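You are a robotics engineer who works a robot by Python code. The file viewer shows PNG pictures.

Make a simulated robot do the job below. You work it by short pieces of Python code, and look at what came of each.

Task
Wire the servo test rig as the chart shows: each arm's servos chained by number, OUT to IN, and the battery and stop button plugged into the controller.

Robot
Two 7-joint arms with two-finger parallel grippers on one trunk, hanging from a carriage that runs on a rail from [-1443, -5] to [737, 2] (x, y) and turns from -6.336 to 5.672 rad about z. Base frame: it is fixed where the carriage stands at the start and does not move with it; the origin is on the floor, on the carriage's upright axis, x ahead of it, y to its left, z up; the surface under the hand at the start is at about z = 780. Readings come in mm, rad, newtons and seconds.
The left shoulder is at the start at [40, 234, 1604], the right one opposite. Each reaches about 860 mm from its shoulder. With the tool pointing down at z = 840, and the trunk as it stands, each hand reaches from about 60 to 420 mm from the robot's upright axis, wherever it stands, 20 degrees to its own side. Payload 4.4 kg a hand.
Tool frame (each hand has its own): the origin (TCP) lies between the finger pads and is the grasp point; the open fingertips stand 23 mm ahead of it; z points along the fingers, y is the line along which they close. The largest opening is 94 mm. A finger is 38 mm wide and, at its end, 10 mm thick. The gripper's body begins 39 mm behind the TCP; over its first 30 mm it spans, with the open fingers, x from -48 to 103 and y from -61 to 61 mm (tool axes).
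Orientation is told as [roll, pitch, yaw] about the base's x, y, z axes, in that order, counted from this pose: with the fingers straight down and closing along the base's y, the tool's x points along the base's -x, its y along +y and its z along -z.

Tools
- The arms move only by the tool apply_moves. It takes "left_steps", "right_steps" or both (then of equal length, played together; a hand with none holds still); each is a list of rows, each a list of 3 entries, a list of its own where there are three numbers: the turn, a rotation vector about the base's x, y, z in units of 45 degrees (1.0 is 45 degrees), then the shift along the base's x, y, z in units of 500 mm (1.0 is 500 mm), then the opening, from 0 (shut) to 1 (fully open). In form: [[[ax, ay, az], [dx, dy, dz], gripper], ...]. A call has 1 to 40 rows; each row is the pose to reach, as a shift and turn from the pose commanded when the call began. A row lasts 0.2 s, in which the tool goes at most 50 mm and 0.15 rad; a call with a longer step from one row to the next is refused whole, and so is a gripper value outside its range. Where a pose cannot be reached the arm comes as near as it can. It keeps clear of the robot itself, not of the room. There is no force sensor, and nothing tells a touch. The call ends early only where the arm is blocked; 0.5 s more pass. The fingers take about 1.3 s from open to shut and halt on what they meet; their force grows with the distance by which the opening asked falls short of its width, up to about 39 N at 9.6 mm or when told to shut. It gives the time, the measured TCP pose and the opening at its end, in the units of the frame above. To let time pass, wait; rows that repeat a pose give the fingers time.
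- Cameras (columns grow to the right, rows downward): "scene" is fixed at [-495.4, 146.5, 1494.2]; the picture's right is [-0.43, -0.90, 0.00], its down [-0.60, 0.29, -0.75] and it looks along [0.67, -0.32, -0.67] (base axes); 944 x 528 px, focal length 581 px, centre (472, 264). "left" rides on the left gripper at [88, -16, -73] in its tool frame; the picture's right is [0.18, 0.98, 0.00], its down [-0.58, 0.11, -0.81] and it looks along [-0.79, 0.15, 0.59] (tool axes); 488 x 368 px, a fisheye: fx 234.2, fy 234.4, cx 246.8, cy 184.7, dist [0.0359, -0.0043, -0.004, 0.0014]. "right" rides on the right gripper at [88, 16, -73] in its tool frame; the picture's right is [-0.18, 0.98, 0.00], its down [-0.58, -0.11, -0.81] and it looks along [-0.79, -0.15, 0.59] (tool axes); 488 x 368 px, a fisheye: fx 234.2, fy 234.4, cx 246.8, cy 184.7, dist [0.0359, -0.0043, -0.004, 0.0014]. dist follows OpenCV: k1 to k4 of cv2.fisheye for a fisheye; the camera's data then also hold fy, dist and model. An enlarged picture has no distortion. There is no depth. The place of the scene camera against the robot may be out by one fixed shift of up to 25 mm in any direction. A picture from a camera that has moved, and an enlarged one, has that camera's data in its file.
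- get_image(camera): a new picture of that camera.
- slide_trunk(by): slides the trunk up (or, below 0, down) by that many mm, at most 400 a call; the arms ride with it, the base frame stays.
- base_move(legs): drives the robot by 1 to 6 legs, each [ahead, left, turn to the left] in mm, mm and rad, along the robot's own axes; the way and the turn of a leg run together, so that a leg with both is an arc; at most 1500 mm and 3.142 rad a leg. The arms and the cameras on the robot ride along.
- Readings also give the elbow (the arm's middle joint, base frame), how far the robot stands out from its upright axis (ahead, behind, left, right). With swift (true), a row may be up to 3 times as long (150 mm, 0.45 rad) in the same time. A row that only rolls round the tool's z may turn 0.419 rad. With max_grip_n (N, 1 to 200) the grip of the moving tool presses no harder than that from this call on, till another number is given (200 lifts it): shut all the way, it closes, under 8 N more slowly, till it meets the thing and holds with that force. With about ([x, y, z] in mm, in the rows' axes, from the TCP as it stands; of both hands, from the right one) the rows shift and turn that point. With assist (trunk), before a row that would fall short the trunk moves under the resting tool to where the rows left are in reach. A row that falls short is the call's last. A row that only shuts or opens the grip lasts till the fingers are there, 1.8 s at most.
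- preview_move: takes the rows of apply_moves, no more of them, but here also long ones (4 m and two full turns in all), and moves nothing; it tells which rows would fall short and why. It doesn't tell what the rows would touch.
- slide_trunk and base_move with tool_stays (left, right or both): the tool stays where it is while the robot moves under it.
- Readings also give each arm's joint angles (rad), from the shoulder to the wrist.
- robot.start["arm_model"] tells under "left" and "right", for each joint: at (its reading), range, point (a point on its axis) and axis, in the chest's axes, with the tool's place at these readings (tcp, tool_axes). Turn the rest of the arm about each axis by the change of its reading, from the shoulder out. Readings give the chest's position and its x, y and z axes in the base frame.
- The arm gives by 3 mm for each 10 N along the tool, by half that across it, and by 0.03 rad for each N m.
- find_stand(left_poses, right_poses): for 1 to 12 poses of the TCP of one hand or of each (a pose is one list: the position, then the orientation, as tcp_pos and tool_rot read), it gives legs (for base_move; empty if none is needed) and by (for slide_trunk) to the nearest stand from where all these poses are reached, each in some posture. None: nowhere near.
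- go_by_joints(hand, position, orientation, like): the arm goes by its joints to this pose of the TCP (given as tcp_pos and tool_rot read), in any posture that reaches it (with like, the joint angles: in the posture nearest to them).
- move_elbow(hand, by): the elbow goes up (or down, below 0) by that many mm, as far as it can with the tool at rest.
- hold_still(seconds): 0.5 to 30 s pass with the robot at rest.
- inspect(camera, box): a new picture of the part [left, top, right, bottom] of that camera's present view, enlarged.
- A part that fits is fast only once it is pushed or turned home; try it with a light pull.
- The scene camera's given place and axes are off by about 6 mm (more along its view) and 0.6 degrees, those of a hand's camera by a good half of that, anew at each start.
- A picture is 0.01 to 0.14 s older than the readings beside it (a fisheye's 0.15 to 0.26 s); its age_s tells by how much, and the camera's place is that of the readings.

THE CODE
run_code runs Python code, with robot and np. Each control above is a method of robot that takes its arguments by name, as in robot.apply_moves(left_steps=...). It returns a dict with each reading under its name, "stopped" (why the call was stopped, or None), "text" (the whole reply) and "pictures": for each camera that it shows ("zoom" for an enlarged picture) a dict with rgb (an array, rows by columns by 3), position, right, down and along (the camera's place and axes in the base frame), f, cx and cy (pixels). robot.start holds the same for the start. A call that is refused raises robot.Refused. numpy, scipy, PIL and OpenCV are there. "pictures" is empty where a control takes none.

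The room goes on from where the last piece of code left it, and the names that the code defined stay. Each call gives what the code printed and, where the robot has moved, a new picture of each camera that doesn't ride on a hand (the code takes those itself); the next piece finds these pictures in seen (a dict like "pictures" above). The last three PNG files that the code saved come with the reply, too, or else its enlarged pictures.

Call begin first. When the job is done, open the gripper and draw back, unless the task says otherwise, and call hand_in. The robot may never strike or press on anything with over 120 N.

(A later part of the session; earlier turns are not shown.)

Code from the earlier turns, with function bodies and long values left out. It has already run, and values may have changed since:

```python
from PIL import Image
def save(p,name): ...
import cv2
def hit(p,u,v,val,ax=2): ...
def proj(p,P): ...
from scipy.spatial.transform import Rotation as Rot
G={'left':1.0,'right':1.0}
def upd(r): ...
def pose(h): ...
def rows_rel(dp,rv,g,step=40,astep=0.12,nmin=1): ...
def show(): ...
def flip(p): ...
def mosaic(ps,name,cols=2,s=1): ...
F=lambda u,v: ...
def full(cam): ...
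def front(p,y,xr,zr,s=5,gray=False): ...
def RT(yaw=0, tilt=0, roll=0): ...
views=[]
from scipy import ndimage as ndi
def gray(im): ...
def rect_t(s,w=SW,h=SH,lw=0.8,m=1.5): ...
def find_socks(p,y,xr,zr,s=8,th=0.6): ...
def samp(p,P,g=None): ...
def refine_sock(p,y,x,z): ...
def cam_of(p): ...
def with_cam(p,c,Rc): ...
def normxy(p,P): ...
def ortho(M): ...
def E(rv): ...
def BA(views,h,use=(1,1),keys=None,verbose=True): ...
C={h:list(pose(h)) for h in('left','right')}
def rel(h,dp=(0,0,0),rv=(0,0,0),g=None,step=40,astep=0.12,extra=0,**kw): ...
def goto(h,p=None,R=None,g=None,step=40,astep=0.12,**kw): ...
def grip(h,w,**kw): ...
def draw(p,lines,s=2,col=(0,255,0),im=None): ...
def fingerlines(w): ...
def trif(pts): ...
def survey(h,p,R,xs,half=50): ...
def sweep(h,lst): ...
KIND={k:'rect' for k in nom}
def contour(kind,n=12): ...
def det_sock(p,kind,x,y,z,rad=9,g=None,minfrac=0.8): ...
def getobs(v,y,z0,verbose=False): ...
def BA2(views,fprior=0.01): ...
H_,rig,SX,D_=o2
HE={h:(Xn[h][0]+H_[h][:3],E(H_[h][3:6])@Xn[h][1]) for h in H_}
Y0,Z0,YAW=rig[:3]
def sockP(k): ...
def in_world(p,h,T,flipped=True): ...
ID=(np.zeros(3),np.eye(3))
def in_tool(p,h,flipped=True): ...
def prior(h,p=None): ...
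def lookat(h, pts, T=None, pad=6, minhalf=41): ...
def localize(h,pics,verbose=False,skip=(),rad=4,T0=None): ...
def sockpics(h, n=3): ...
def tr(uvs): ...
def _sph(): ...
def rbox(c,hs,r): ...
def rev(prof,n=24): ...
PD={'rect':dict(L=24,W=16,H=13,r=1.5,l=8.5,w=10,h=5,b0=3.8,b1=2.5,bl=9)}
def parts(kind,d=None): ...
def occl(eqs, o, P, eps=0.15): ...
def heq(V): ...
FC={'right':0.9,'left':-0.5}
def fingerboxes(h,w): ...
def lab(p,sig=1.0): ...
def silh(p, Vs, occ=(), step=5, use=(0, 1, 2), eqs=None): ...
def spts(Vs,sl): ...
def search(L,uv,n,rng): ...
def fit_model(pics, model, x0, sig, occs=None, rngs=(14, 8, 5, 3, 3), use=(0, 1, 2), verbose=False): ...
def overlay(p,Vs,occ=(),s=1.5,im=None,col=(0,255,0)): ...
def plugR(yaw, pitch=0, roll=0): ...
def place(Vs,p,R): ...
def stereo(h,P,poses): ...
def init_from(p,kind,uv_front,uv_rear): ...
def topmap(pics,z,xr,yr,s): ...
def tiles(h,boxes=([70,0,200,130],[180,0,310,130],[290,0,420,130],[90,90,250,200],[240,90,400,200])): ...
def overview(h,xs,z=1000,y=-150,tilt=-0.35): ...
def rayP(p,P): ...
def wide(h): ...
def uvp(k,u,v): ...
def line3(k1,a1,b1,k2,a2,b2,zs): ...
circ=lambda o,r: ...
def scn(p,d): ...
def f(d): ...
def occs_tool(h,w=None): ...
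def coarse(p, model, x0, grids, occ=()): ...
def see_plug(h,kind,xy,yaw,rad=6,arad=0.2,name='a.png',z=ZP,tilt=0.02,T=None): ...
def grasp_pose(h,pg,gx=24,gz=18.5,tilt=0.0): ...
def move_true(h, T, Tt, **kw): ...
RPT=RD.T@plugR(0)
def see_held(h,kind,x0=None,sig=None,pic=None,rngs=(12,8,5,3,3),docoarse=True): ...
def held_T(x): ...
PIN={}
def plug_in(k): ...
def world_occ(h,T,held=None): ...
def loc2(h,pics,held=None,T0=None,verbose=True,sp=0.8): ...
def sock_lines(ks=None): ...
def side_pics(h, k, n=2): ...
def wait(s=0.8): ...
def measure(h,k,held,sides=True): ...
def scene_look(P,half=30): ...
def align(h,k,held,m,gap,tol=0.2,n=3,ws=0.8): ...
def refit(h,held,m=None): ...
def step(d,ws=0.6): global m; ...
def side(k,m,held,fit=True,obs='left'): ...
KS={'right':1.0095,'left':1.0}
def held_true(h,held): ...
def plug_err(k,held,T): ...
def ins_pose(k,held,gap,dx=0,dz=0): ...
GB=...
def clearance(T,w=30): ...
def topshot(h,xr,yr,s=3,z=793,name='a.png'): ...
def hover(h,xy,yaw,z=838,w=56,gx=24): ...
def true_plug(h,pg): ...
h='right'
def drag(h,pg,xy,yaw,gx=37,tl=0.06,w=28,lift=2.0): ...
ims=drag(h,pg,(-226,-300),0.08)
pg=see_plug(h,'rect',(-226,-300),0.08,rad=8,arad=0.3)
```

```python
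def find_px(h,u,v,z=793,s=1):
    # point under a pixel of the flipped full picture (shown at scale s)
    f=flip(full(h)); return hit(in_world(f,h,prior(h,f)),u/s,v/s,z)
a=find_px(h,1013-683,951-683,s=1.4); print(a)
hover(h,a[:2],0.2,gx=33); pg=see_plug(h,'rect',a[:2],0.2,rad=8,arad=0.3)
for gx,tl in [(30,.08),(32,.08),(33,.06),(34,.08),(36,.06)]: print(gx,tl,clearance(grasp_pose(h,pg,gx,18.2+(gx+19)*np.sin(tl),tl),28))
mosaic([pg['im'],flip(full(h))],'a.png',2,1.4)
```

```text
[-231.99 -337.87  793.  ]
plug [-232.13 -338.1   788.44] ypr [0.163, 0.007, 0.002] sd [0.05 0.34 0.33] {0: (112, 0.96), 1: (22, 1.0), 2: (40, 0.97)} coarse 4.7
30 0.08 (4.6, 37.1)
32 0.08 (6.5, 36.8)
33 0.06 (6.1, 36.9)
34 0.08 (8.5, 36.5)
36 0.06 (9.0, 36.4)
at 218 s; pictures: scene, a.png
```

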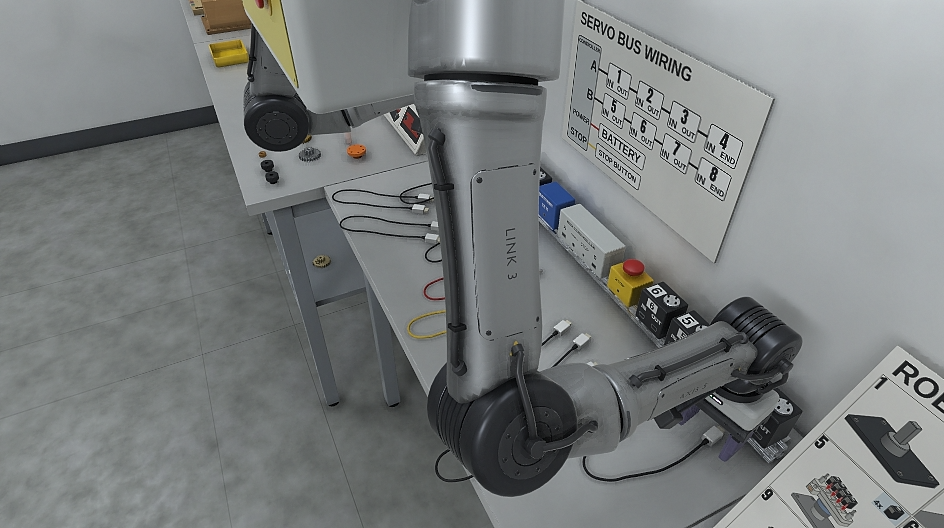

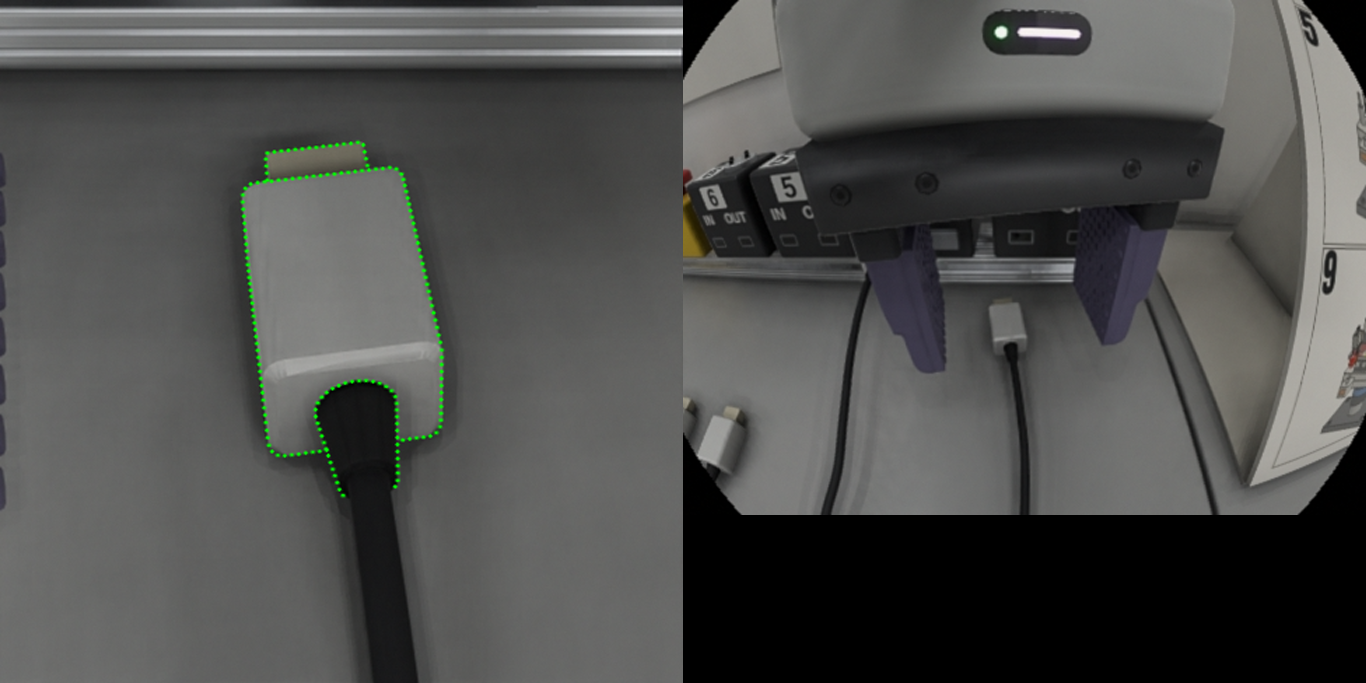

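```python
from skimage import measure as skm
```

```text
Traceback (most recent call last):
  File "code52", line 2, in <module>
    from skimage import measure as skm
ModuleNotFoundError: No module named 'skimage'
at 218 s; pictures: none, as the robot has not moved
```

```python
VW=[]
for v,d in zip(views,D_):
    T=(v['tcp'][0]+d[:3],E(d[3:])@v['tcp'][1]); occ=[heq(V@T[1].T+T[0]) for V in fingerboxes(v['h'],93)]+[heq(np.array([[x,y,z] for x in(-29,29) for y in(-62,62) for z in(-80,-38)],float)@T[1].T+T[0])]
    for z in v['z']: VW.append((in_world(z,v['h'],T),occ))
LAB={k:(SX[k],13.5 if k.endswith('o') or k in('bat','stop','PW','ST') else 8) for k in SX}; LAB['4e']=(SX['4i']-30,13.5); LAB['8e']=(SX['8i']-30,13.5)
TXT={}; ims=[]
for k,(x,hw) in LAB.items():
    y=Y0+YAW*x; Q=np.array([[x+a*hw,y+.3,z] for a in np.linspace(-1,1,7) for z in(832,845)]); best=None
    for w,occ in VW:
        uv=proj(w,Q)
        if (uv<2).any() or (uv>486).any() or any(occl(q,w['position'],Q).any() for q in occ): continue
        s_=abs(uv[-1,0]-uv[1,0])*abs(uv[7,1]-uv[6,1])
        if best is None or s_>best[0]: best=(s_,w)
    if best is None: print('no view',k); continue
    s=10; xr=(x-hw,x+hw); zr=(832,845); g=cv2.GaussianBlur(gray(front(best[1],y,xr,zr,s)),(0,0),1.0)
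    bg=np.median(g); fg=np.percentile(g,97) if np.percentile(g,97)-bg>bg-np.percentile(g,3) else np.percentile(g,3); th=(bg+fg)/2
    gx=cv2.Sobel(g,cv2.CV_32F,1,0)/8; gy=cv2.Sobel(g,cv2.CV_32F,0,1)/8
    cs,_=cv2.findContours((abs(g-bg)>abs(th-bg)).astype(np.uint8),cv2.RETR_LIST,cv2.CHAIN_APPROX_NONE); P=[];N=[]
    for c in cs:
        c=c[:,0]
        if len(c)<25 or c[:,0].min()<2 or c[:,1].min()<2 or c[:,0].max()>g.shape[1]-3 or c[:,1].max()>g.shape[0]-3: continue
        for u,v in c[::9]:
            n=np.array([gx[v,u],gy[v,u]]); m_=np.linalg.norm(n)
            if m_<abs(fg-bg)*0.1: continue
            n/=m_; q=np.array([u,v])+n*(th-g[v,u])/m_+.5
            P.append([xr[1]-q[0]/s,y,zr[1]-q[1]/s]); N.append([-n[0],0,-n[1]])
    TXT[k]=(np.array(P),np.array(N)); im=cv2.cvtColor(g.astype(np.uint8),cv2.COLOR_GRAY2RGB)
    for p in P: cv2.circle(im,(int((xr[1]-p[0])*s),int((zr[1]-p[2])*s)),1,(255,0,0),-1)
    ims.append(im)
print({k:len(v[0]) for k,v in TXT.items()}); mosaic(ims,'a.png',5)
```

```text
no view 3i
no view 3o
no view B
no view stop
no view 7i
no view 7o
{'4i': 64, '1i': 65, '1o': 106, '2i': 65, '2o': 106, 'bat': 96, 'A': 36, 'PW': 131, 'ST': 120, '6i': 65, '6o': 106, '5i': 65, '5o': 106, '8i': 66, '4e': 135, '8e': 135}
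at 218 s; pictures: a.png
```

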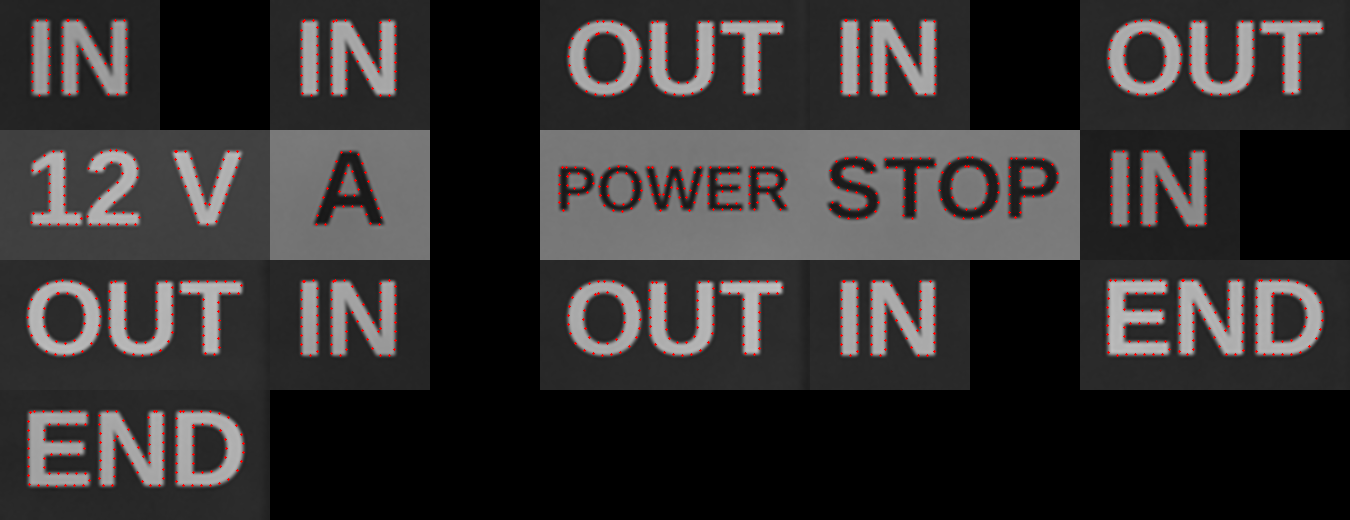

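```python
for k,src in [('3i','1i'),('3o','1o'),('7i','5i'),('7o','5o')]: TXT[k]=(TXT[src][0]+sockP(k)-sockP(src),TXT[src][1])
def add_text(k,w,hw,shift=np.zeros(3)):
    x=SX[k]; y=Y0+YAW*x; s=10; xr=(x-hw,x+hw); zr=(832,845); g=cv2.GaussianBlur(gray(front(w,y,xr,zr,s)),(0,0),1.0)
    bg=np.median(g); fg=np.percentile(g,3); th=(bg+fg)/2; gx=cv2.Sobel(g,cv2.CV_32F,1,0)/8; gy=cv2.Sobel(g,cv2.CV_32F,0,1)/8
    cs,_=cv2.findContours((g<th).astype(np.uint8),cv2.RETR_LIST,cv2.CHAIN_APPROX_NONE); P=[];N=[]
    for c in cs:
        c=c[:,0]
        if len(c)<25 or c[:,0].min()<2 or c[:,1].min()<2 or c[:,0].max()>g.shape[1]-3 or c[:,1].max()>g.shape[0]-3: continue
        for u,v in c[::9]:
            n=np.array([gx[v,u],gy[v,u]]); m_=np.linalg.norm(n)
            if m_<abs(fg-bg)*0.08: continue
            n/=m_; q=np.array([u,v])+n*(th-g[v,u])/m_+.5; P.append([xr[1]-q[0]/s,y,zr[1]-q[1]/s]); N.append([-n[0],0,-n[1]])
    TXT[k]=(np.array(P)+shift,np.array(N)); print(k,len(P)); return g
def fingerboxes(h,w):
    out=[]
    for sg in(1,-1):
        out.append(np.array([[x,FC[h]+sg*(w/2+t),z] for x in(-19.3,19.3) for t,z in((0,-45),(0,23.3),(11,23.3),(13.5,5),(15,-45))]))
        out.append(np.array([[x,FC[h]+sg*(w/2+t),z] for x in(-21.5,21.5) for t in(4,17.5) for z in(-45,-27.5)]))
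    out.append(np.array([[x,y,z] for x in(-29,29) for y in(-50,50) for z in(-80,-39.5)],float))
    return out
def feats(k,txt):
    if txt: return TXT[k]
    P2,N2=contour(KIND[k],16); return sockP(k)+np.c_[P2[:,0],0*P2[:,0],P2[:,1]],np.c_[N2[:,0],0*N2[:,0],N2[:,1]]
def loc2(h,pics,held=None,T0=None,verbose=True,sp=0.8):
    T0=T0 or prior(h,pics[0]); d=np.zeros(6); gs=[np.log(gray(z['rgb'])+10) for z in pics]
    FT=[(k,0) for k in SX if k not in PIN]+[(k,1) for k in TXT]; A=None
    for rng in (2.0,1.2,0.7,0.5):
        T=(T0[0]+d[:3],E(d[3:])@T0[1]); occ=world_occ(h,T,held); obs=[]
        for z,g in zip(pics,gs):
            w=in_world(z,h,T); o=np.array(w['position']); H_,W_=g.shape
            for k,txt in FT:
                P,N=feats(k,txt); uv=proj(w,P.mean(0))
                if not(-150<uv[0]<W_+150 and -80<uv[1]<H_+80): continue
                ok=np.ones(len(P),bool)
                for sgn in(-1,1):
                    Q=P+sgn*N*(rng*0.5+0.3); uv=proj(w,Q); ok&=(uv>3).all(1)&(uv[:,0]<W_-3)&(uv[:,1]<H_-3)
                    for q in occ: ok&=~occl(q,o,Q+[0,0.3,0])
                if ok.sum()<6: continue
                P,N=P[ok],N[ok]; t=np.arange(-rng-.3,rng+.31,0.04)
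                pr=samp(w,P[:,None]+N[:,None]*t[None,:,None],g); gr=ndi.gaussian_filter1d(pr,3,axis=1,order=1,mode='nearest')/0.04
                gr[:,:6]=0; gr[:,-6:]=0; i=(np.minimum(gr,1.5)*np.exp(-(t/(1.5*rng))**2)+1e-3*gr).argmax(1)
                gr2=ndi.gaussian_filter1d(np.exp(pr),3,axis=1,order=1,mode='nearest')
                win=(abs(t[None]-t[i][:,None])<0.4); mx=(gr2*win).max(1,keepdims=True); ww=np.clip(gr2-0.6*mx,0,None)*win
                e=(ww*t).sum(1)/(ww.sum(1)+1e-9); good=(gr*win).max(1)>0.7
                if good.sum()<6: continue
                Q=(P+N*e[:,None])[good]; obs.append((k+("'" if txt else ''),P[good],N[good],(Q-o)@cam_of(w)[1],ok.sum()))
        if not obs: break
        def res(d):
            w=in_world(pics[0],h,(T0[0]+d[:3],E(d[3:])@T0[1])); o,Rc=cam_of(w); out=[]
            for k,P,N,vq,_ in obs:
                D=vq@Rc.T; Q=o+D*((P[:,1]-o[1])/D[:,1])[:,None]; out.append(((Q-P)*N).sum(1))
            return np.concatenate(out)
        sig=np.r_[[sp]*3,[0.0013]*3]; r0=res(d); J=np.stack([(res(d+np.eye(6)[j]*sig[j]*0.01)-r0)/0.01 for j in range(6)],1); dx=np.zeros(6)
        for it in range(12):
            r=r0+J@dx; wt=1/(1+(r/max(0.15,rng/(1+it*0.7)))**2)**2/0.25**2
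            A=J.T@(J*wt[:,None])+np.eye(6); dx=-np.linalg.solve(A,J.T@(wt*r0)+d/sig)
        d=d+dx*sig
    T=(T0[0]+d[:3],E(d[3:])@T0[1]); info={}; sd=np.full(6,sp)
    if obs:
        r=res(d); i=0
        for k,P,N,vq,n in obs: a=info.get(k,(0,0)); info[k]=(a[0]+int((abs(r[i:i+len(P)])<0.2).sum()),a[1]+int(n)); i+=len(P)
        sd=np.sqrt(np.diag(np.linalg.inv(A)))*sig
    if verbose: print('loc',' '.join('%s:%d/%d'%(k,*v) for k,v in info.items()),'T',T[0],'corr',d[:3],'sd',sd[:3])
    return T,info,sd
def side_pics(h,k,n=2):
    T=pose(h); sg=1 if h=='right' else -1; x=T[0][0]; out=[]
    for a,b in((28,75),(-45,-100)):
        xs=np.array([x+sg*a,x+sg*b]); 
        if xs.max()<SX['7o']+5 or xs.min()>SX['3i']-5: continue
        out.append(lookat(h,[[xs[0],Y0,815],[xs[1],Y0,842]],pad=2))
    return out
def measure(h,k,held,sides=True,verbose=True):
    x=held['x']; pic=lookat(h,[[x[0]-20,0,-2],[x[0]+30,0,x[2]+4]],ID,pad=3); pics=[pic]+(side_pics(h,k) if sides else [])
    T,info,sd=loc2(h,pics,held,verbose=verbose); e,a=plug_err(k,held,T); print('   tip-socket',e,'ang',(a*1000).round(0),'inl',sum(v[0] for v in info.values()),'/',sum(v[1] for v in info.values()),'sd',sd[:3])
    ims=[draw(in_world(z,h,T),sock_lines([j for j in SX if j not in PIN and abs(SX[j]-SX[k])<160]),1) for z in pics]
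    for im,z in zip(ims,pics):
        for j in TXT:
            if abs(LAB[j][0]-SX[k])<130:
                for u,v in proj(in_world(z,h,T),TXT[j][0][::2]): cv2.circle(im,(int(u),int(v)),1,(0,255,255),-1)
    p,R=held_T(held['x']); ims[0]=overlay(in_tool(pic,h),place(parts(held['kind']),p,R),occs_tool(h),1,ims[0],(255,0,0))
    return dict(T=T,e=e,a=a,info=info,ims=ims,pic=pic,sd=sd)
def choose_grasp(h,pg,w=28,gap=0):
    for gx,tl in [(24,0),(24,.04),(26,.06),(28,.07),(30,.08),(31,.08),(32,.09),(33,.10),(34,.11),(35,.12),(36,.13),(36,.15)]:
        gz=18.0+gap+(gx+19)*np.sin(tl); c=clearance(grasp_pose(h,pg,gx,gz,tl),w)
        if min(c)>4.5: return gx,gz,tl,c
    raise RuntimeError('no clear grasp %s'%(c,))
def pick(h,pg,w=28,gap=0,lift=42):
    kind=pg['kind']; gx,gz,tl,c=choose_grasp(h,pg,w,gap); print('grasp',gx,round(gz,1),tl,c); Tt=grasp_pose(h,pg,gx,gz,tl)
    up=max(pg['T'][0][2]-Tt[0][2]-4,14)
    move_true(h,pg['T'],(Tt[0]+[0,0,up],Tt[1]),g=w/94,extra=3)
    rel(h,[0,0,-(up-3.5)],step=7); wait(0.8)
    want=np.array([-gx,FC[h],gz]); hd=see_held(h,kind,np.r_[want+[0,0,3.5],0,tl,0]); ims=[hd['im']]
    d=hd['x'][:3]-want
    if hd['q'][0][1]<0.55 or np.linalg.norm(d-[0,0,3.5])>4: mosaic(ims+[flip(full(h))],'a.png',2,1.4); raise RuntimeError('plug not where expected')
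    rel(h,pose(h)[1]@d,step=2); wait(0.8)
    gw=grip(h,0); print('width',gw)
    hd=see_held(h,kind,np.r_[want,0,tl,0],[1.0,0.3,0.8,.008,.02,.008]); ims.append(hd['im'])
    if not 14.2<gw<15.6: mosaic(ims+[flip(full(h))],'a.png',2,1.4); raise RuntimeError('odd width')
    if lift: rel(h,[0,2,lift],step=14)
    hd['ims']=ims; return hd
held=pick(h,pg)
k='7o'; Tt=ins_pose(k,held,10,dx=2); print(clearance(Tt,16),clearance(ins_pose(k,held,-7),22))
mosaic(held['ims']+[flip(full(h))],'a.png',2,1.4)
print(robot.preview_move(right_steps=rows_rel(Tt[0]-C[h][0],Rot.from_matrix(Tt[1]@C[h][1].T).as_rotvec(),0.0))['text']); show()
```

```text
grasp 31 22.0 0.08 (5.5, 37.0)
held [-30.67   0.68  25.85] ypr [-0.007, 0.093, -0.011] sd [0.29 0.04 0.24] [0.002, 0.003, 0.006] {0: (131, 0.79), 1: (22, 0.95), 2: (48, 0.9)}
width 14.8
held [-31.45   0.9   22.03] ypr [-0.007, 0.09, 0.001] sd [0.41 0.11 0.33] [0.003, 0.004, 0.007] {0: (45, 0.6), 1: (13, 0.92), 2: (48, 0.83)}
(16.3, 10.3) (13.5, 7.8)
every row is in reach
t 224.7
left_tcp_pos [379.9, -249.7, 929.6]
left_tool_rot [0.001, -0.006, -1.571]
left_grip_width 55.8
left_joint angles [-0.361, 0.204, -0.143, 2.19, 0.138, -1.792, 0.213]
left_elbow [444.6, 69.8, 1049.0]
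right_tcp_pos [-238.1, -304.5, 849.7]
right_tool_rot [0.002, -0.086, -1.404]
right_grip_width 14.8
right_joint angles [-0.325, 0.386, 0.084, 1.801, 0.407, -1.408, -0.134]
right_elbow [-238.3, 33.5, 1067.0]
robot x, y, heading [143.7, 0.1, -1.545]
stands out [341.0, 130.0, 368.0, 447.0]
chest position [139.6, 0.4, 1404.0]
trunk travel left (down, up) [-541.0, 229.0]
at 225 s; pictures: scene, a.png
```

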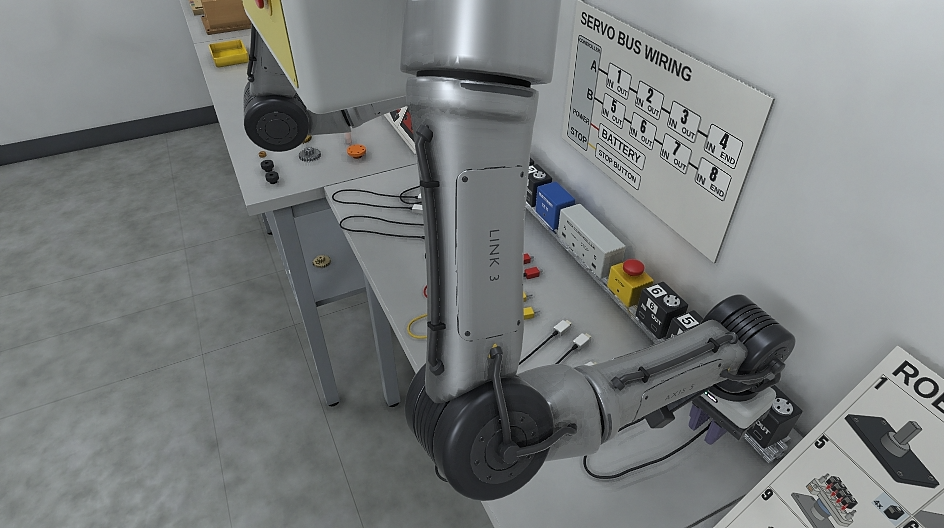

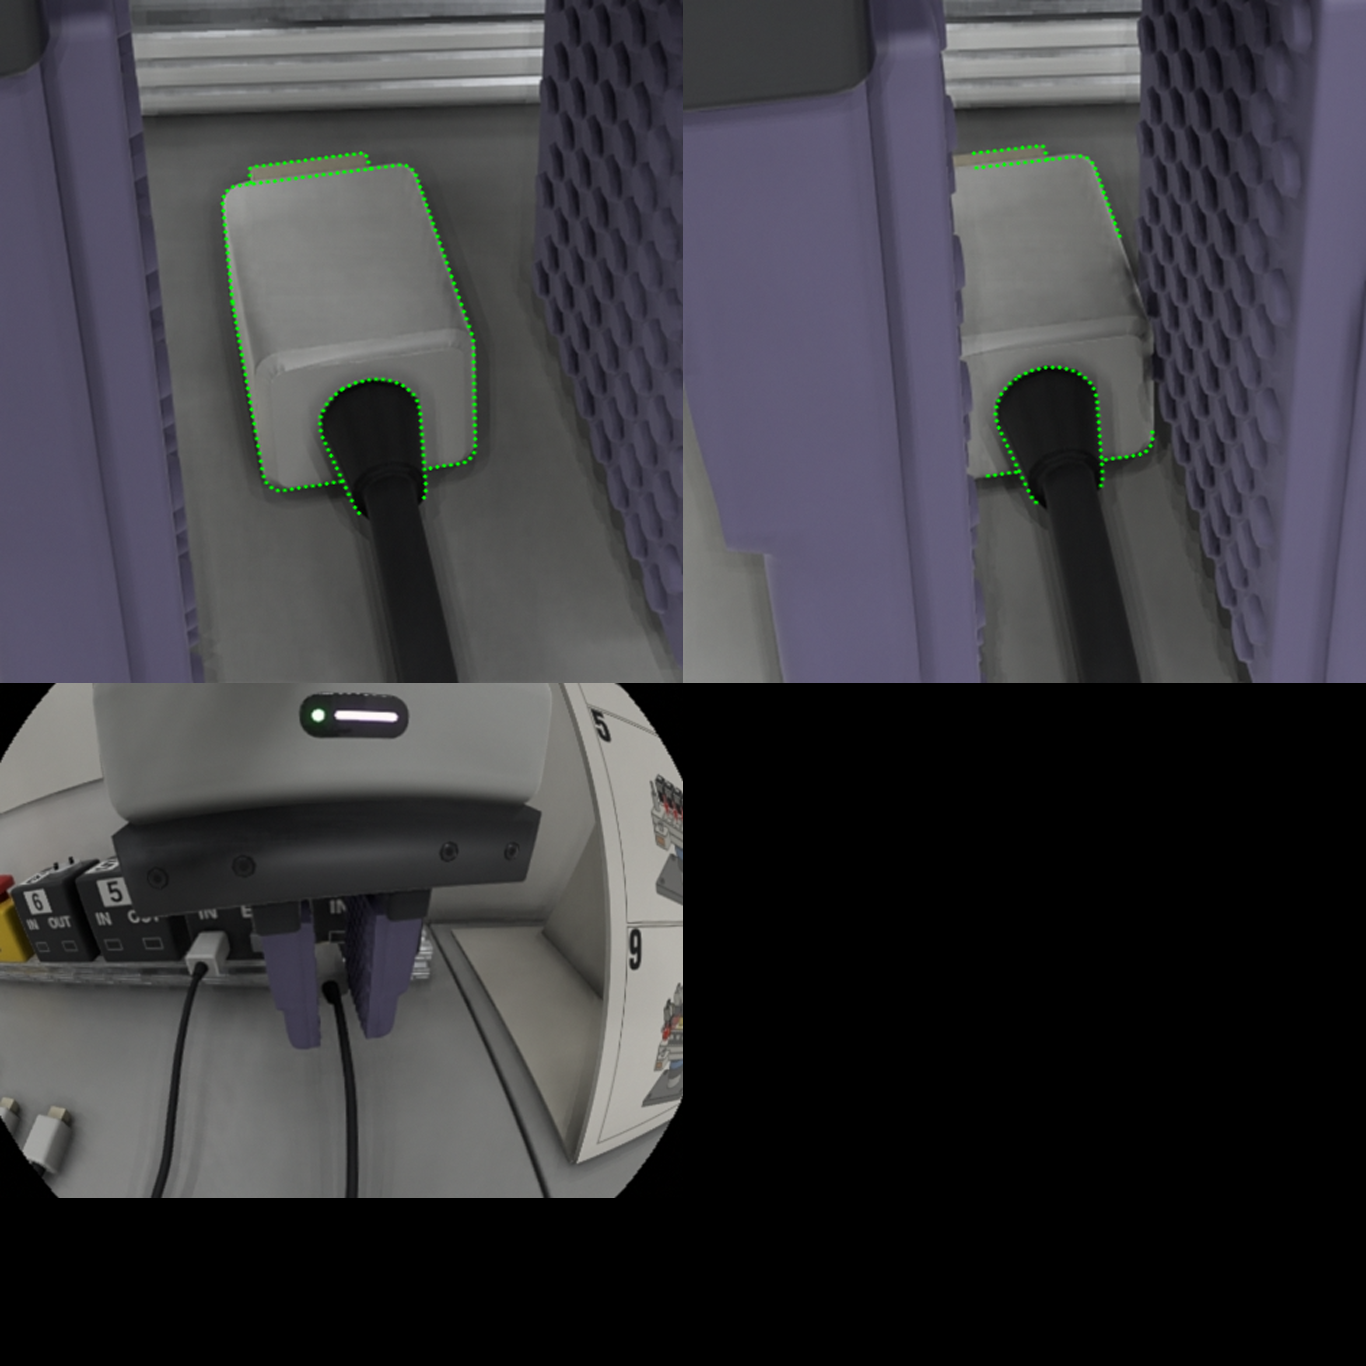

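```python
def refit(h,held,m=None):
    return see_held(h,held['kind'],held['x'],[0.15,0.15,0.15,.004,.03,.004],pic=m['pic'] if m else None,rngs=(8,5,3,3),docoarse=False)
held=refit(h,held); Tt=ins_pose(k,held,10,dx=2)
goto(h,Tt[0]+[14,0,4],Tt[1],step=12); wait(0.5); m=measure(h,k,held)
goto(h,Tt[0]+(C[h][0]-m['T'][0]),Tt[1],step=5); wait(); m=measure(h,k,held); held=refit(h,held,m); print(plug_err(k,held,m['T']))
mosaic(m['ims']+[flip(full(h))],'a.png',2,1.4); save(scene_look([-300,-320,880],50),'b.png')
```

```text
held [-31.5    0.9   21.96] ypr [-0.007, 0.089, 0.001] sd [0.12 0.06 0.1 ] [0.002, 0.003, 0.004] {0: (45, 0.47), 1: (13, 0.92), 2: (48, 0.77)}
loc 7o:12/12 7o':28/28 8e':94/94 T [-255.97 -308.13  843.41] corr [-0.71  0.51 -0.72] sd [0.08 0.14 0.11]
   tip-socket [16.02  9.28  2.52] ang [-1. -1.  0.] inl 134 / 134 sd [0.08 0.14 0.11]
loc 7o:20/20 7o':24/24 7i:15/16 8e':56/56 T [-269.62 -307.63  841.52] corr [-0.66 -0.82 -0.08] sd [0.08 0.15 0.11]
   tip-socket [2.36 9.76 0.66] ang [-2. -1.  0.] inl 115 / 116 sd [0.08 0.15 0.11]
held [-31.48   0.88  21.98] ypr [-0.007, 0.09, 0.001] sd [0.12 0.06 0.1 ] [0.002, 0.003, 0.004] {0: (42, 0.6), 1: (11, 1.0), 2: (44, 0.98)}
(array([2.35, 9.78, 0.62]), array([-0., -0.,  0.]))
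at 228 s; pictures: scene, a.png, b.png
```

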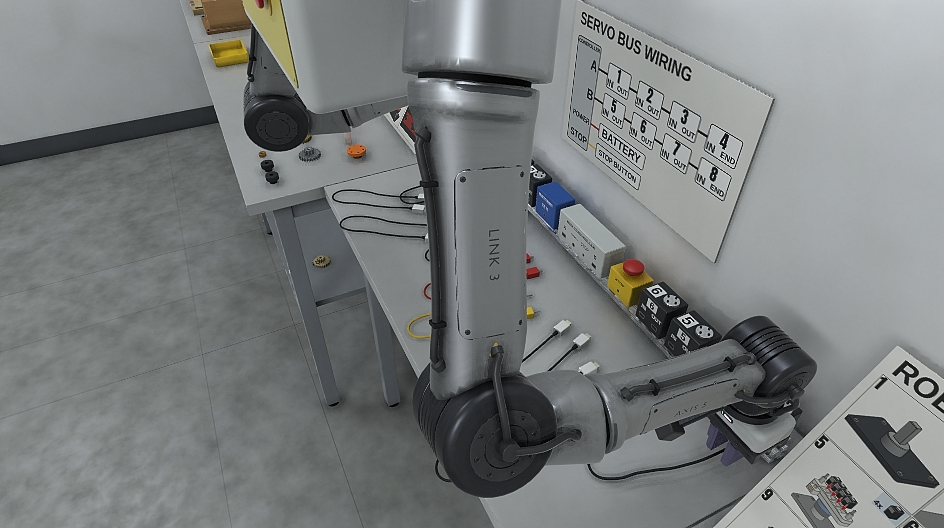

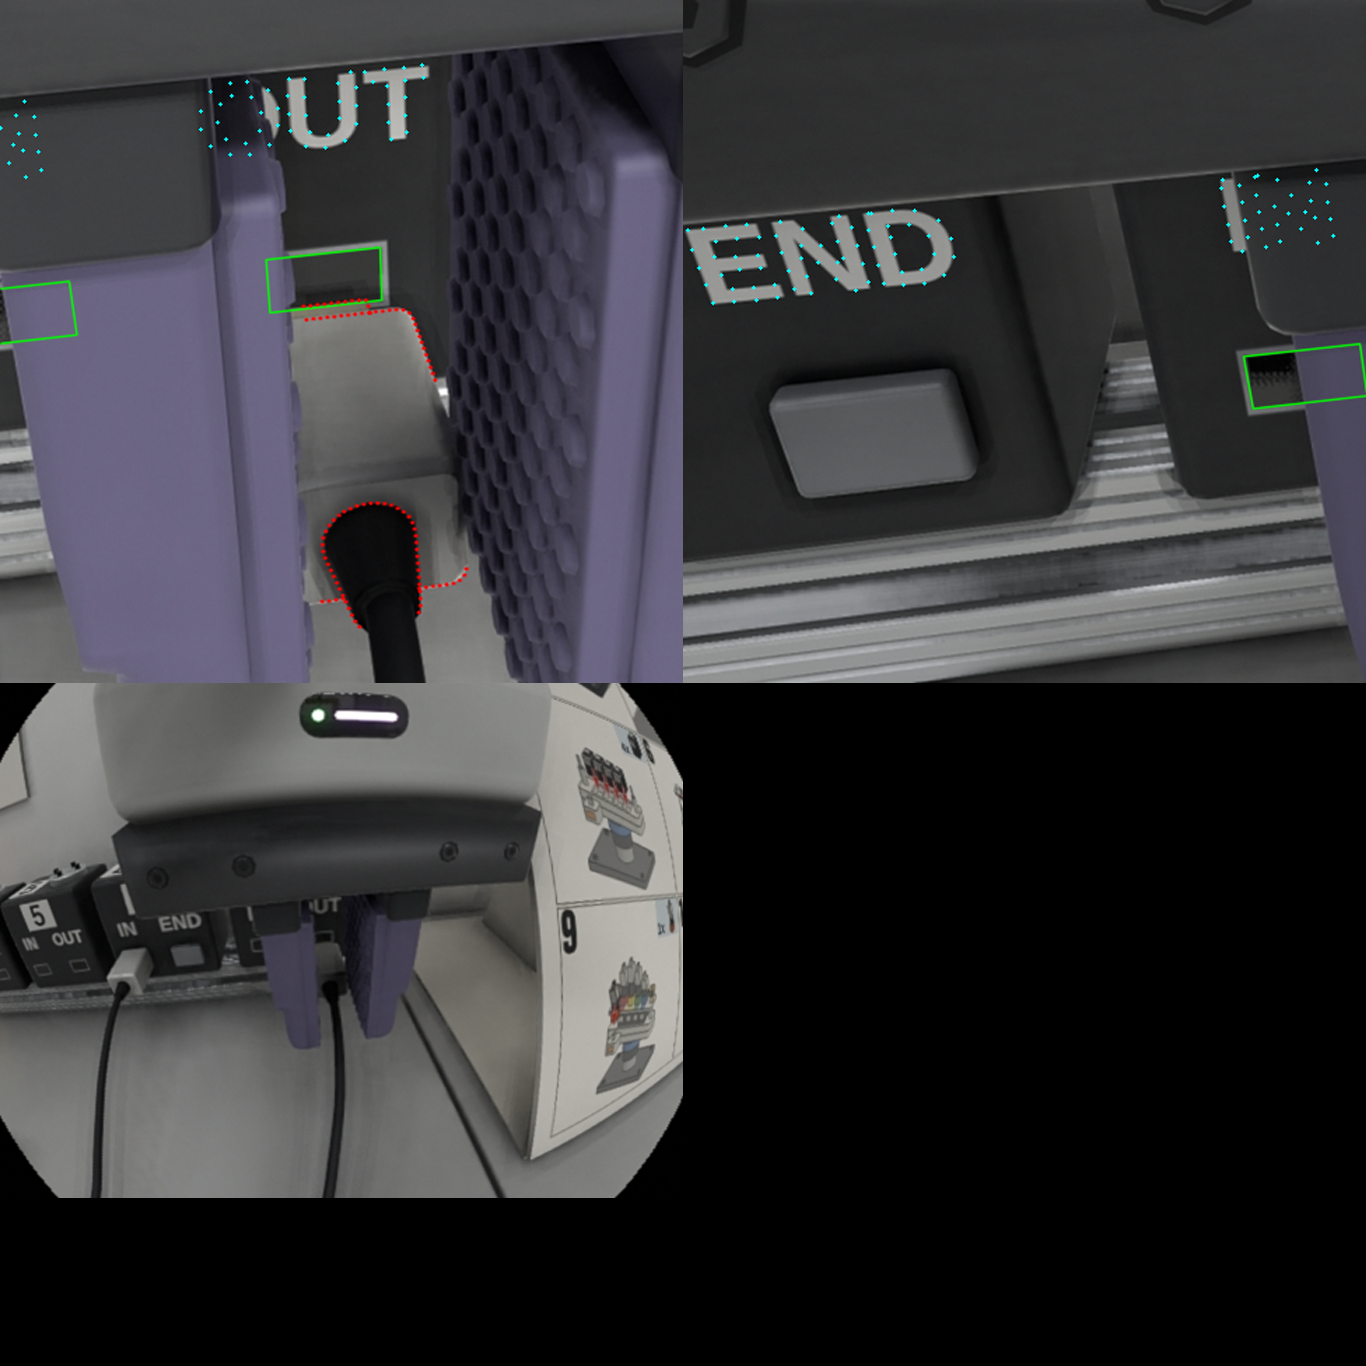

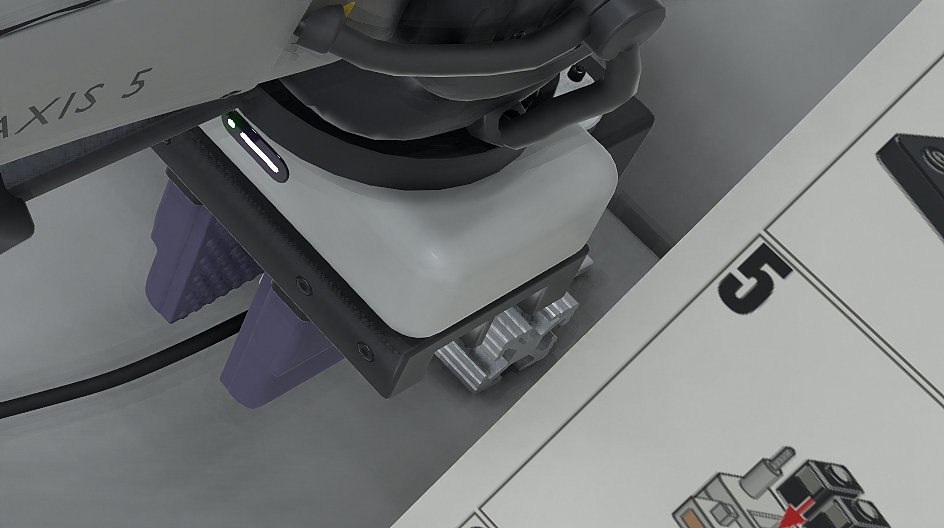

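```python
def align(h,k,held,m,gap,tol=0.3,n=4,ws=0.8):
    for i in range(n):
        d=np.array([0,gap,0])-m['e']
        if i>0 and abs(d[0])<tol and abs(d[2])<tol and abs(d[1])<0.9: break
        if i>0: d[1]=0 if abs(d[1])<0.9 else d[1]; d[0]*=0.6; d[2]*=0.8
        rv=-m['a'] if np.abs(m['a']).max()>0.008 else np.zeros(3)
        tip=m['e']+sockP(k); d=d-np.cross(rv,tip-m['T'][0])
        rel(h,d,rv,step=4); wait(ws); m=measure(h,k,held,verbose=False)
    return m
def push(h,k,held,m,maxlag=8.0):
    l=PD[held['kind']]['l']; off0=C[h][0]-m['T'][0]; lag=np.zeros(3); ok=False
    def st(d,ws=0.6):
        rows=rows_rel(d,(0,0,0),G[h],1.5); upd(robot.apply_moves(**{h+'_steps':rows})); C[h][0]=C[h][0]+np.array(d,float); wait(ws)
        m=measure(h,k,held,verbose=False); lag=C[h][0]-m['T'][0]-off0; print('      lag',lag); return m,lag
    for i in range(14):
        dy=min(3.0 if -lag[1]<3.5 else 1.5,maxlag+lag[1])
        if dy<0.3: break
        m,lag=st([0,-dy,0])
        if i==0 or i%2: held=refit_in(h,held,m); m['e'],m['a']=plug_err(k,held,m['T'])
        if m['e'][1]<-l+0.9 and -lag[1]>3.7: ok=True; break
    held=refit_in(h,held,m); m['e'],m['a']=plug_err(k,held,m['T']); d0=m['e'][1]; ok=d0<-l+0.7
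    if not ok:
        print('NOT HOME',m['e']); m,lag=st([0,-lag[1]-1.0,0]); return False,held,m
    m,lag=st([0,-lag[1]+2.0,0]); print('   pull test: depth %.2f -> %.2f'%(-d0,-m['e'][1])); ok=m['e'][1]<d0+0.5
    rel(h,-lag); wait(0.5)
    return ok,held,m
def refit_in(h,held,m):
    Vs0=parts(held['kind']); mdl=lambda x,i:place(Vs0,x[:3],RPT@Rot.from_euler('ZYX',x[3:6]).as_matrix())
    w=in_tool(m['pic'],h); occ=occs_tool(h,15)
    x,sd,q=fit_model([w],mdl,held['x'],[1.0,0.1,0.1,.003,.02,.003],[occ],rngs=(8,5,3,3),use=(0,2))
    if np.abs(x-held['x'])[:3].max()>0.4 or abs(x[4]-held['x'][4])>0.015: print('   slip',x-held['x'],q)
    hd=dict(held); hd['x']=x; return hd
def release(h,k,held,w=21.0):
    grip(h,w); wait(0.4); rel(h,[0,2,18],step=6); PIN[k]=held['kind']; rel(h,[0,22,24],step=14); wait(0.4)
m=align(h,k,held,m,1.8)
ok,held,m=push(h,k,held,m); print(ok)
if ok: release(h,k,held)
mosaic(m['ims'][:1]+[flip(full(h))],'a.png',2,1.4)
```

```text
tip-socket [-1.25  1.85  0.35] ang [-0. -1. -0.] inl 186 / 187 sd [0.07 0.14 0.11]
   tip-socket [-0.34  1.48 -0.7 ] ang [-0. -1. -0.] inl 164 / 165 sd [0.07 0.14 0.11]
   tip-socket [0.08 2.41 0.21] ang [ 0. -1. -0.] inl 171 / 173 sd [0.07 0.14 0.11]
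   tip-socket [ 0.48 -0.53 -0.06] ang [ 0. -2. -0.] inl 181 / 183 sd [0.07 0.13 0.1 ]
      lag [-0.38 -0.06  0.27]
   tip-socket [ 0.45 -1.61 -0.09] ang [ 0. -1.  1.] inl 191 / 194 sd [0.07 0.14 0.1 ]
      lag [-0.34 -2.04  0.23]
   tip-socket [-0.03 -3.33 -0.03] ang [ 0. -0.  2.] inl 203 / 205 sd [0.07 0.13 0.1 ]
      lag [ 0.18 -3.34  0.09]
   tip-socket [-0.01 -6.82 -0.12] ang [ 1. -1.  2.] inl 221 / 226 sd [0.06 0.13 0.1 ]
      lag [ 0.13 -2.84  0.13]
   tip-socket [ 0.09 -8.44 -0.23] ang [4. 0. 3.] inl 217 / 223 sd [0.06 0.13 0.1 ]
      lag [ 0.05 -4.17  0.15]
   tip-socket [ 0.06 -8.17 -0.09] ang [-3.  1.  1.] inl 211 / 214 sd [0.06 0.13 0.1 ]
      lag [-0.02  1.64  0.33]
   pull test: depth 8.37 -> 8.17
True
Traceback (most recent call last):
  File "code56", line 38, in <module>
    if ok: release(h,k,held)
           ~~~~~~~^^^^^^^^^^
  File "code56", line 35, in release
    grip(h,w); wait(0.4); rel(h,[0,2,18],step=6); PIN[k]=held['kind']; rel(h,[0,22,24],step=14); wait(0.4)
               ~~~~^^^^^
  File "code39", line 82, in wait
    def wait(s=0.8): return upd(robot.hold_still(seconds=s))
                                ~~~~~~~~~~~~~~~~^^^^^^^^^^^
Refused: 0.4 is not a number from 0.5 to 30
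at 242 s; pictures: scene, 608_zoom.png, 611_zoom.png, 612_zoom.png
```

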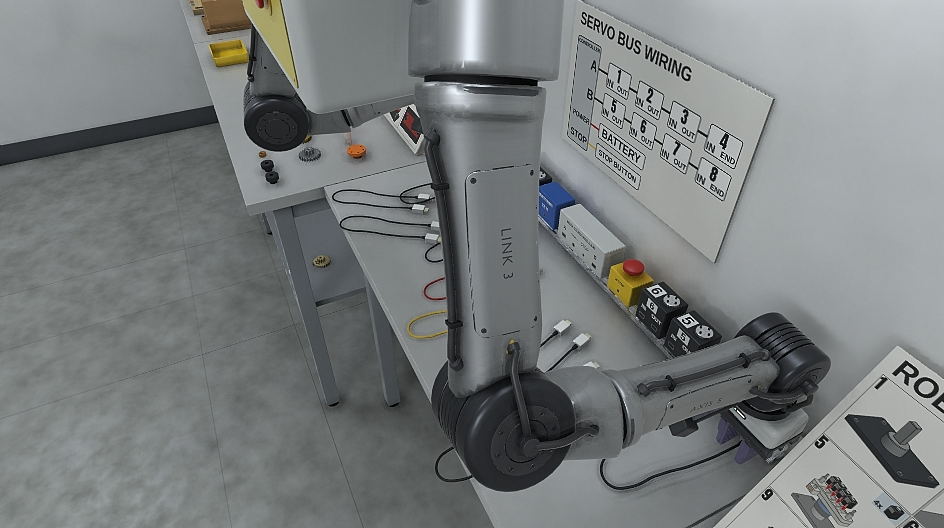

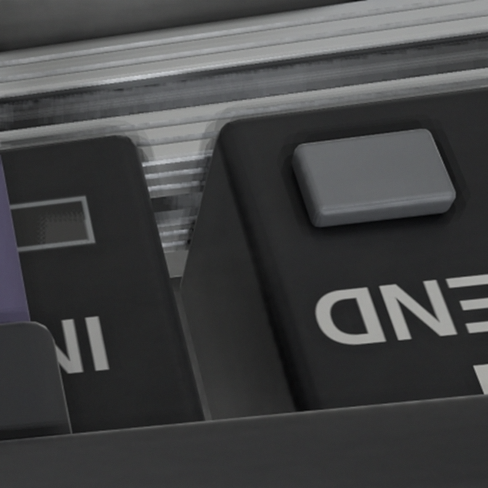

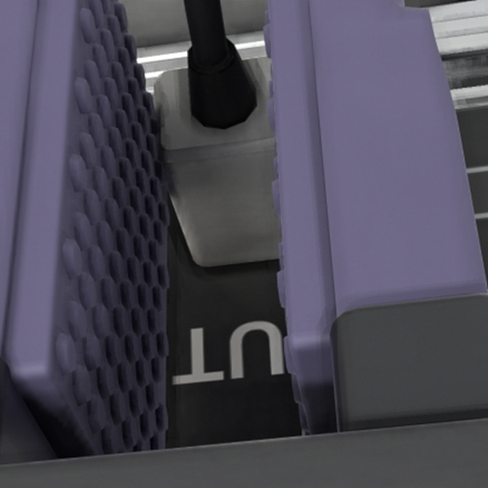

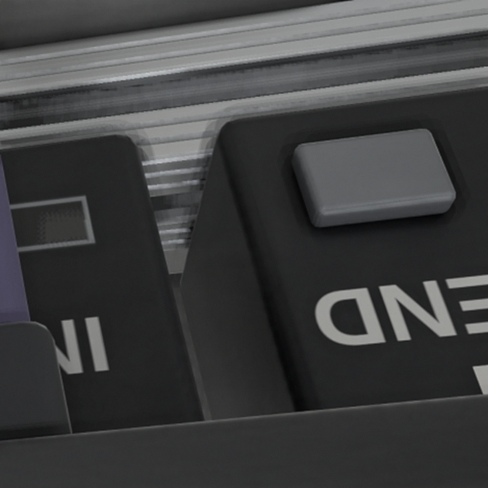

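```python
def wait(s=0.8): return upd(robot.hold_still(seconds=max(s,0.5)))
DEP={}
def release(h,k,held,w=21.0):
    grip(h,w); wait(0.5)
    m=measure(h,k,held,verbose=False); Vs0=parts(held['kind']); mdl=lambda x,i:place(Vs0,x[:3],RPT@Rot.from_euler('ZYX',x[3:6]).as_matrix())
    pic=lookat(h,np.concatenate(mdl(held['x'],0)[:3]),ID,pad=8); w_=in_tool(pic,h); occ=occs_tool(h)
    x,sd,q=fit_model([w_],mdl,held['x'],[1.5,0.5,1.2,.01,.02,.02],[occ],rngs=(8,5,3,3),use=(0,2)); hd=dict(held); hd['x']=x
    e,a=plug_err(k,hd,m['T']); DEP[k]=e; print('SEATED',k,'front gap %.2f'%(e[1]+PD[held['kind']]['l']),e,(a*1000).round(0),q)
    im=overlay(w_,mdl(x,0),occ,1)
    rel(h,[0,2,18],step=6); PIN[k]=held['kind']; rel(h,[0,22,24],step=14); wait(0.5); return im
im=release(h,k,held)
goto(h,[-200,-270,890],RT(0,0),step=20); goto(h,[-120,-190,940],RT(0,-0.25),g=1.0)
pics=topshot(h,(-320,60),(-370,0),3,name='b.png'); mosaic([im,flip(full(h))],'a.png',2,1.4); show()
```

```text
tip-socket [ 0.02 -8.12 -0.09] ang [-2. -0.  2.] inl 207 / 211 sd [0.06 0.12 0.09]
SEATED 7o front gap -0.66 [ 0.1  -7.85  0.13] [-2. -1. -0.] {0: (96, 0.83), 2: (48, 1.0)}
t 247.9
left_tcp_pos [378.2, -250.5, 929.3]
left_tool_rot [0.002, -0.008, -1.573]
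left_grip_width 55.8
left_joint angles [-0.361, 0.204, -0.143, 2.189, 0.138, -1.792, 0.213]
left_elbow [444.6, 69.8, 1049.0]
right_tcp_pos [-118.6, -188.5, 942.2]
right_tool_rot [-0.003, 0.251, -1.577]
right_grip_width 93.8
right_joint angles [-0.469, 0.246, -0.061, 2.264, 0.255, -2.011, 0.255]
right_elbow [-187.5, 89.3, 1067.0]
robot x, y, heading [143.7, 0.1, -1.545]
stands out [304.0, 164.0, 368.0, 387.0]
chest position [138.0, -0.2, 1403.5]
trunk travel left (down, up) [-541.0, 229.0]
at 248 s; pictures: scene, b.png, a.png
```

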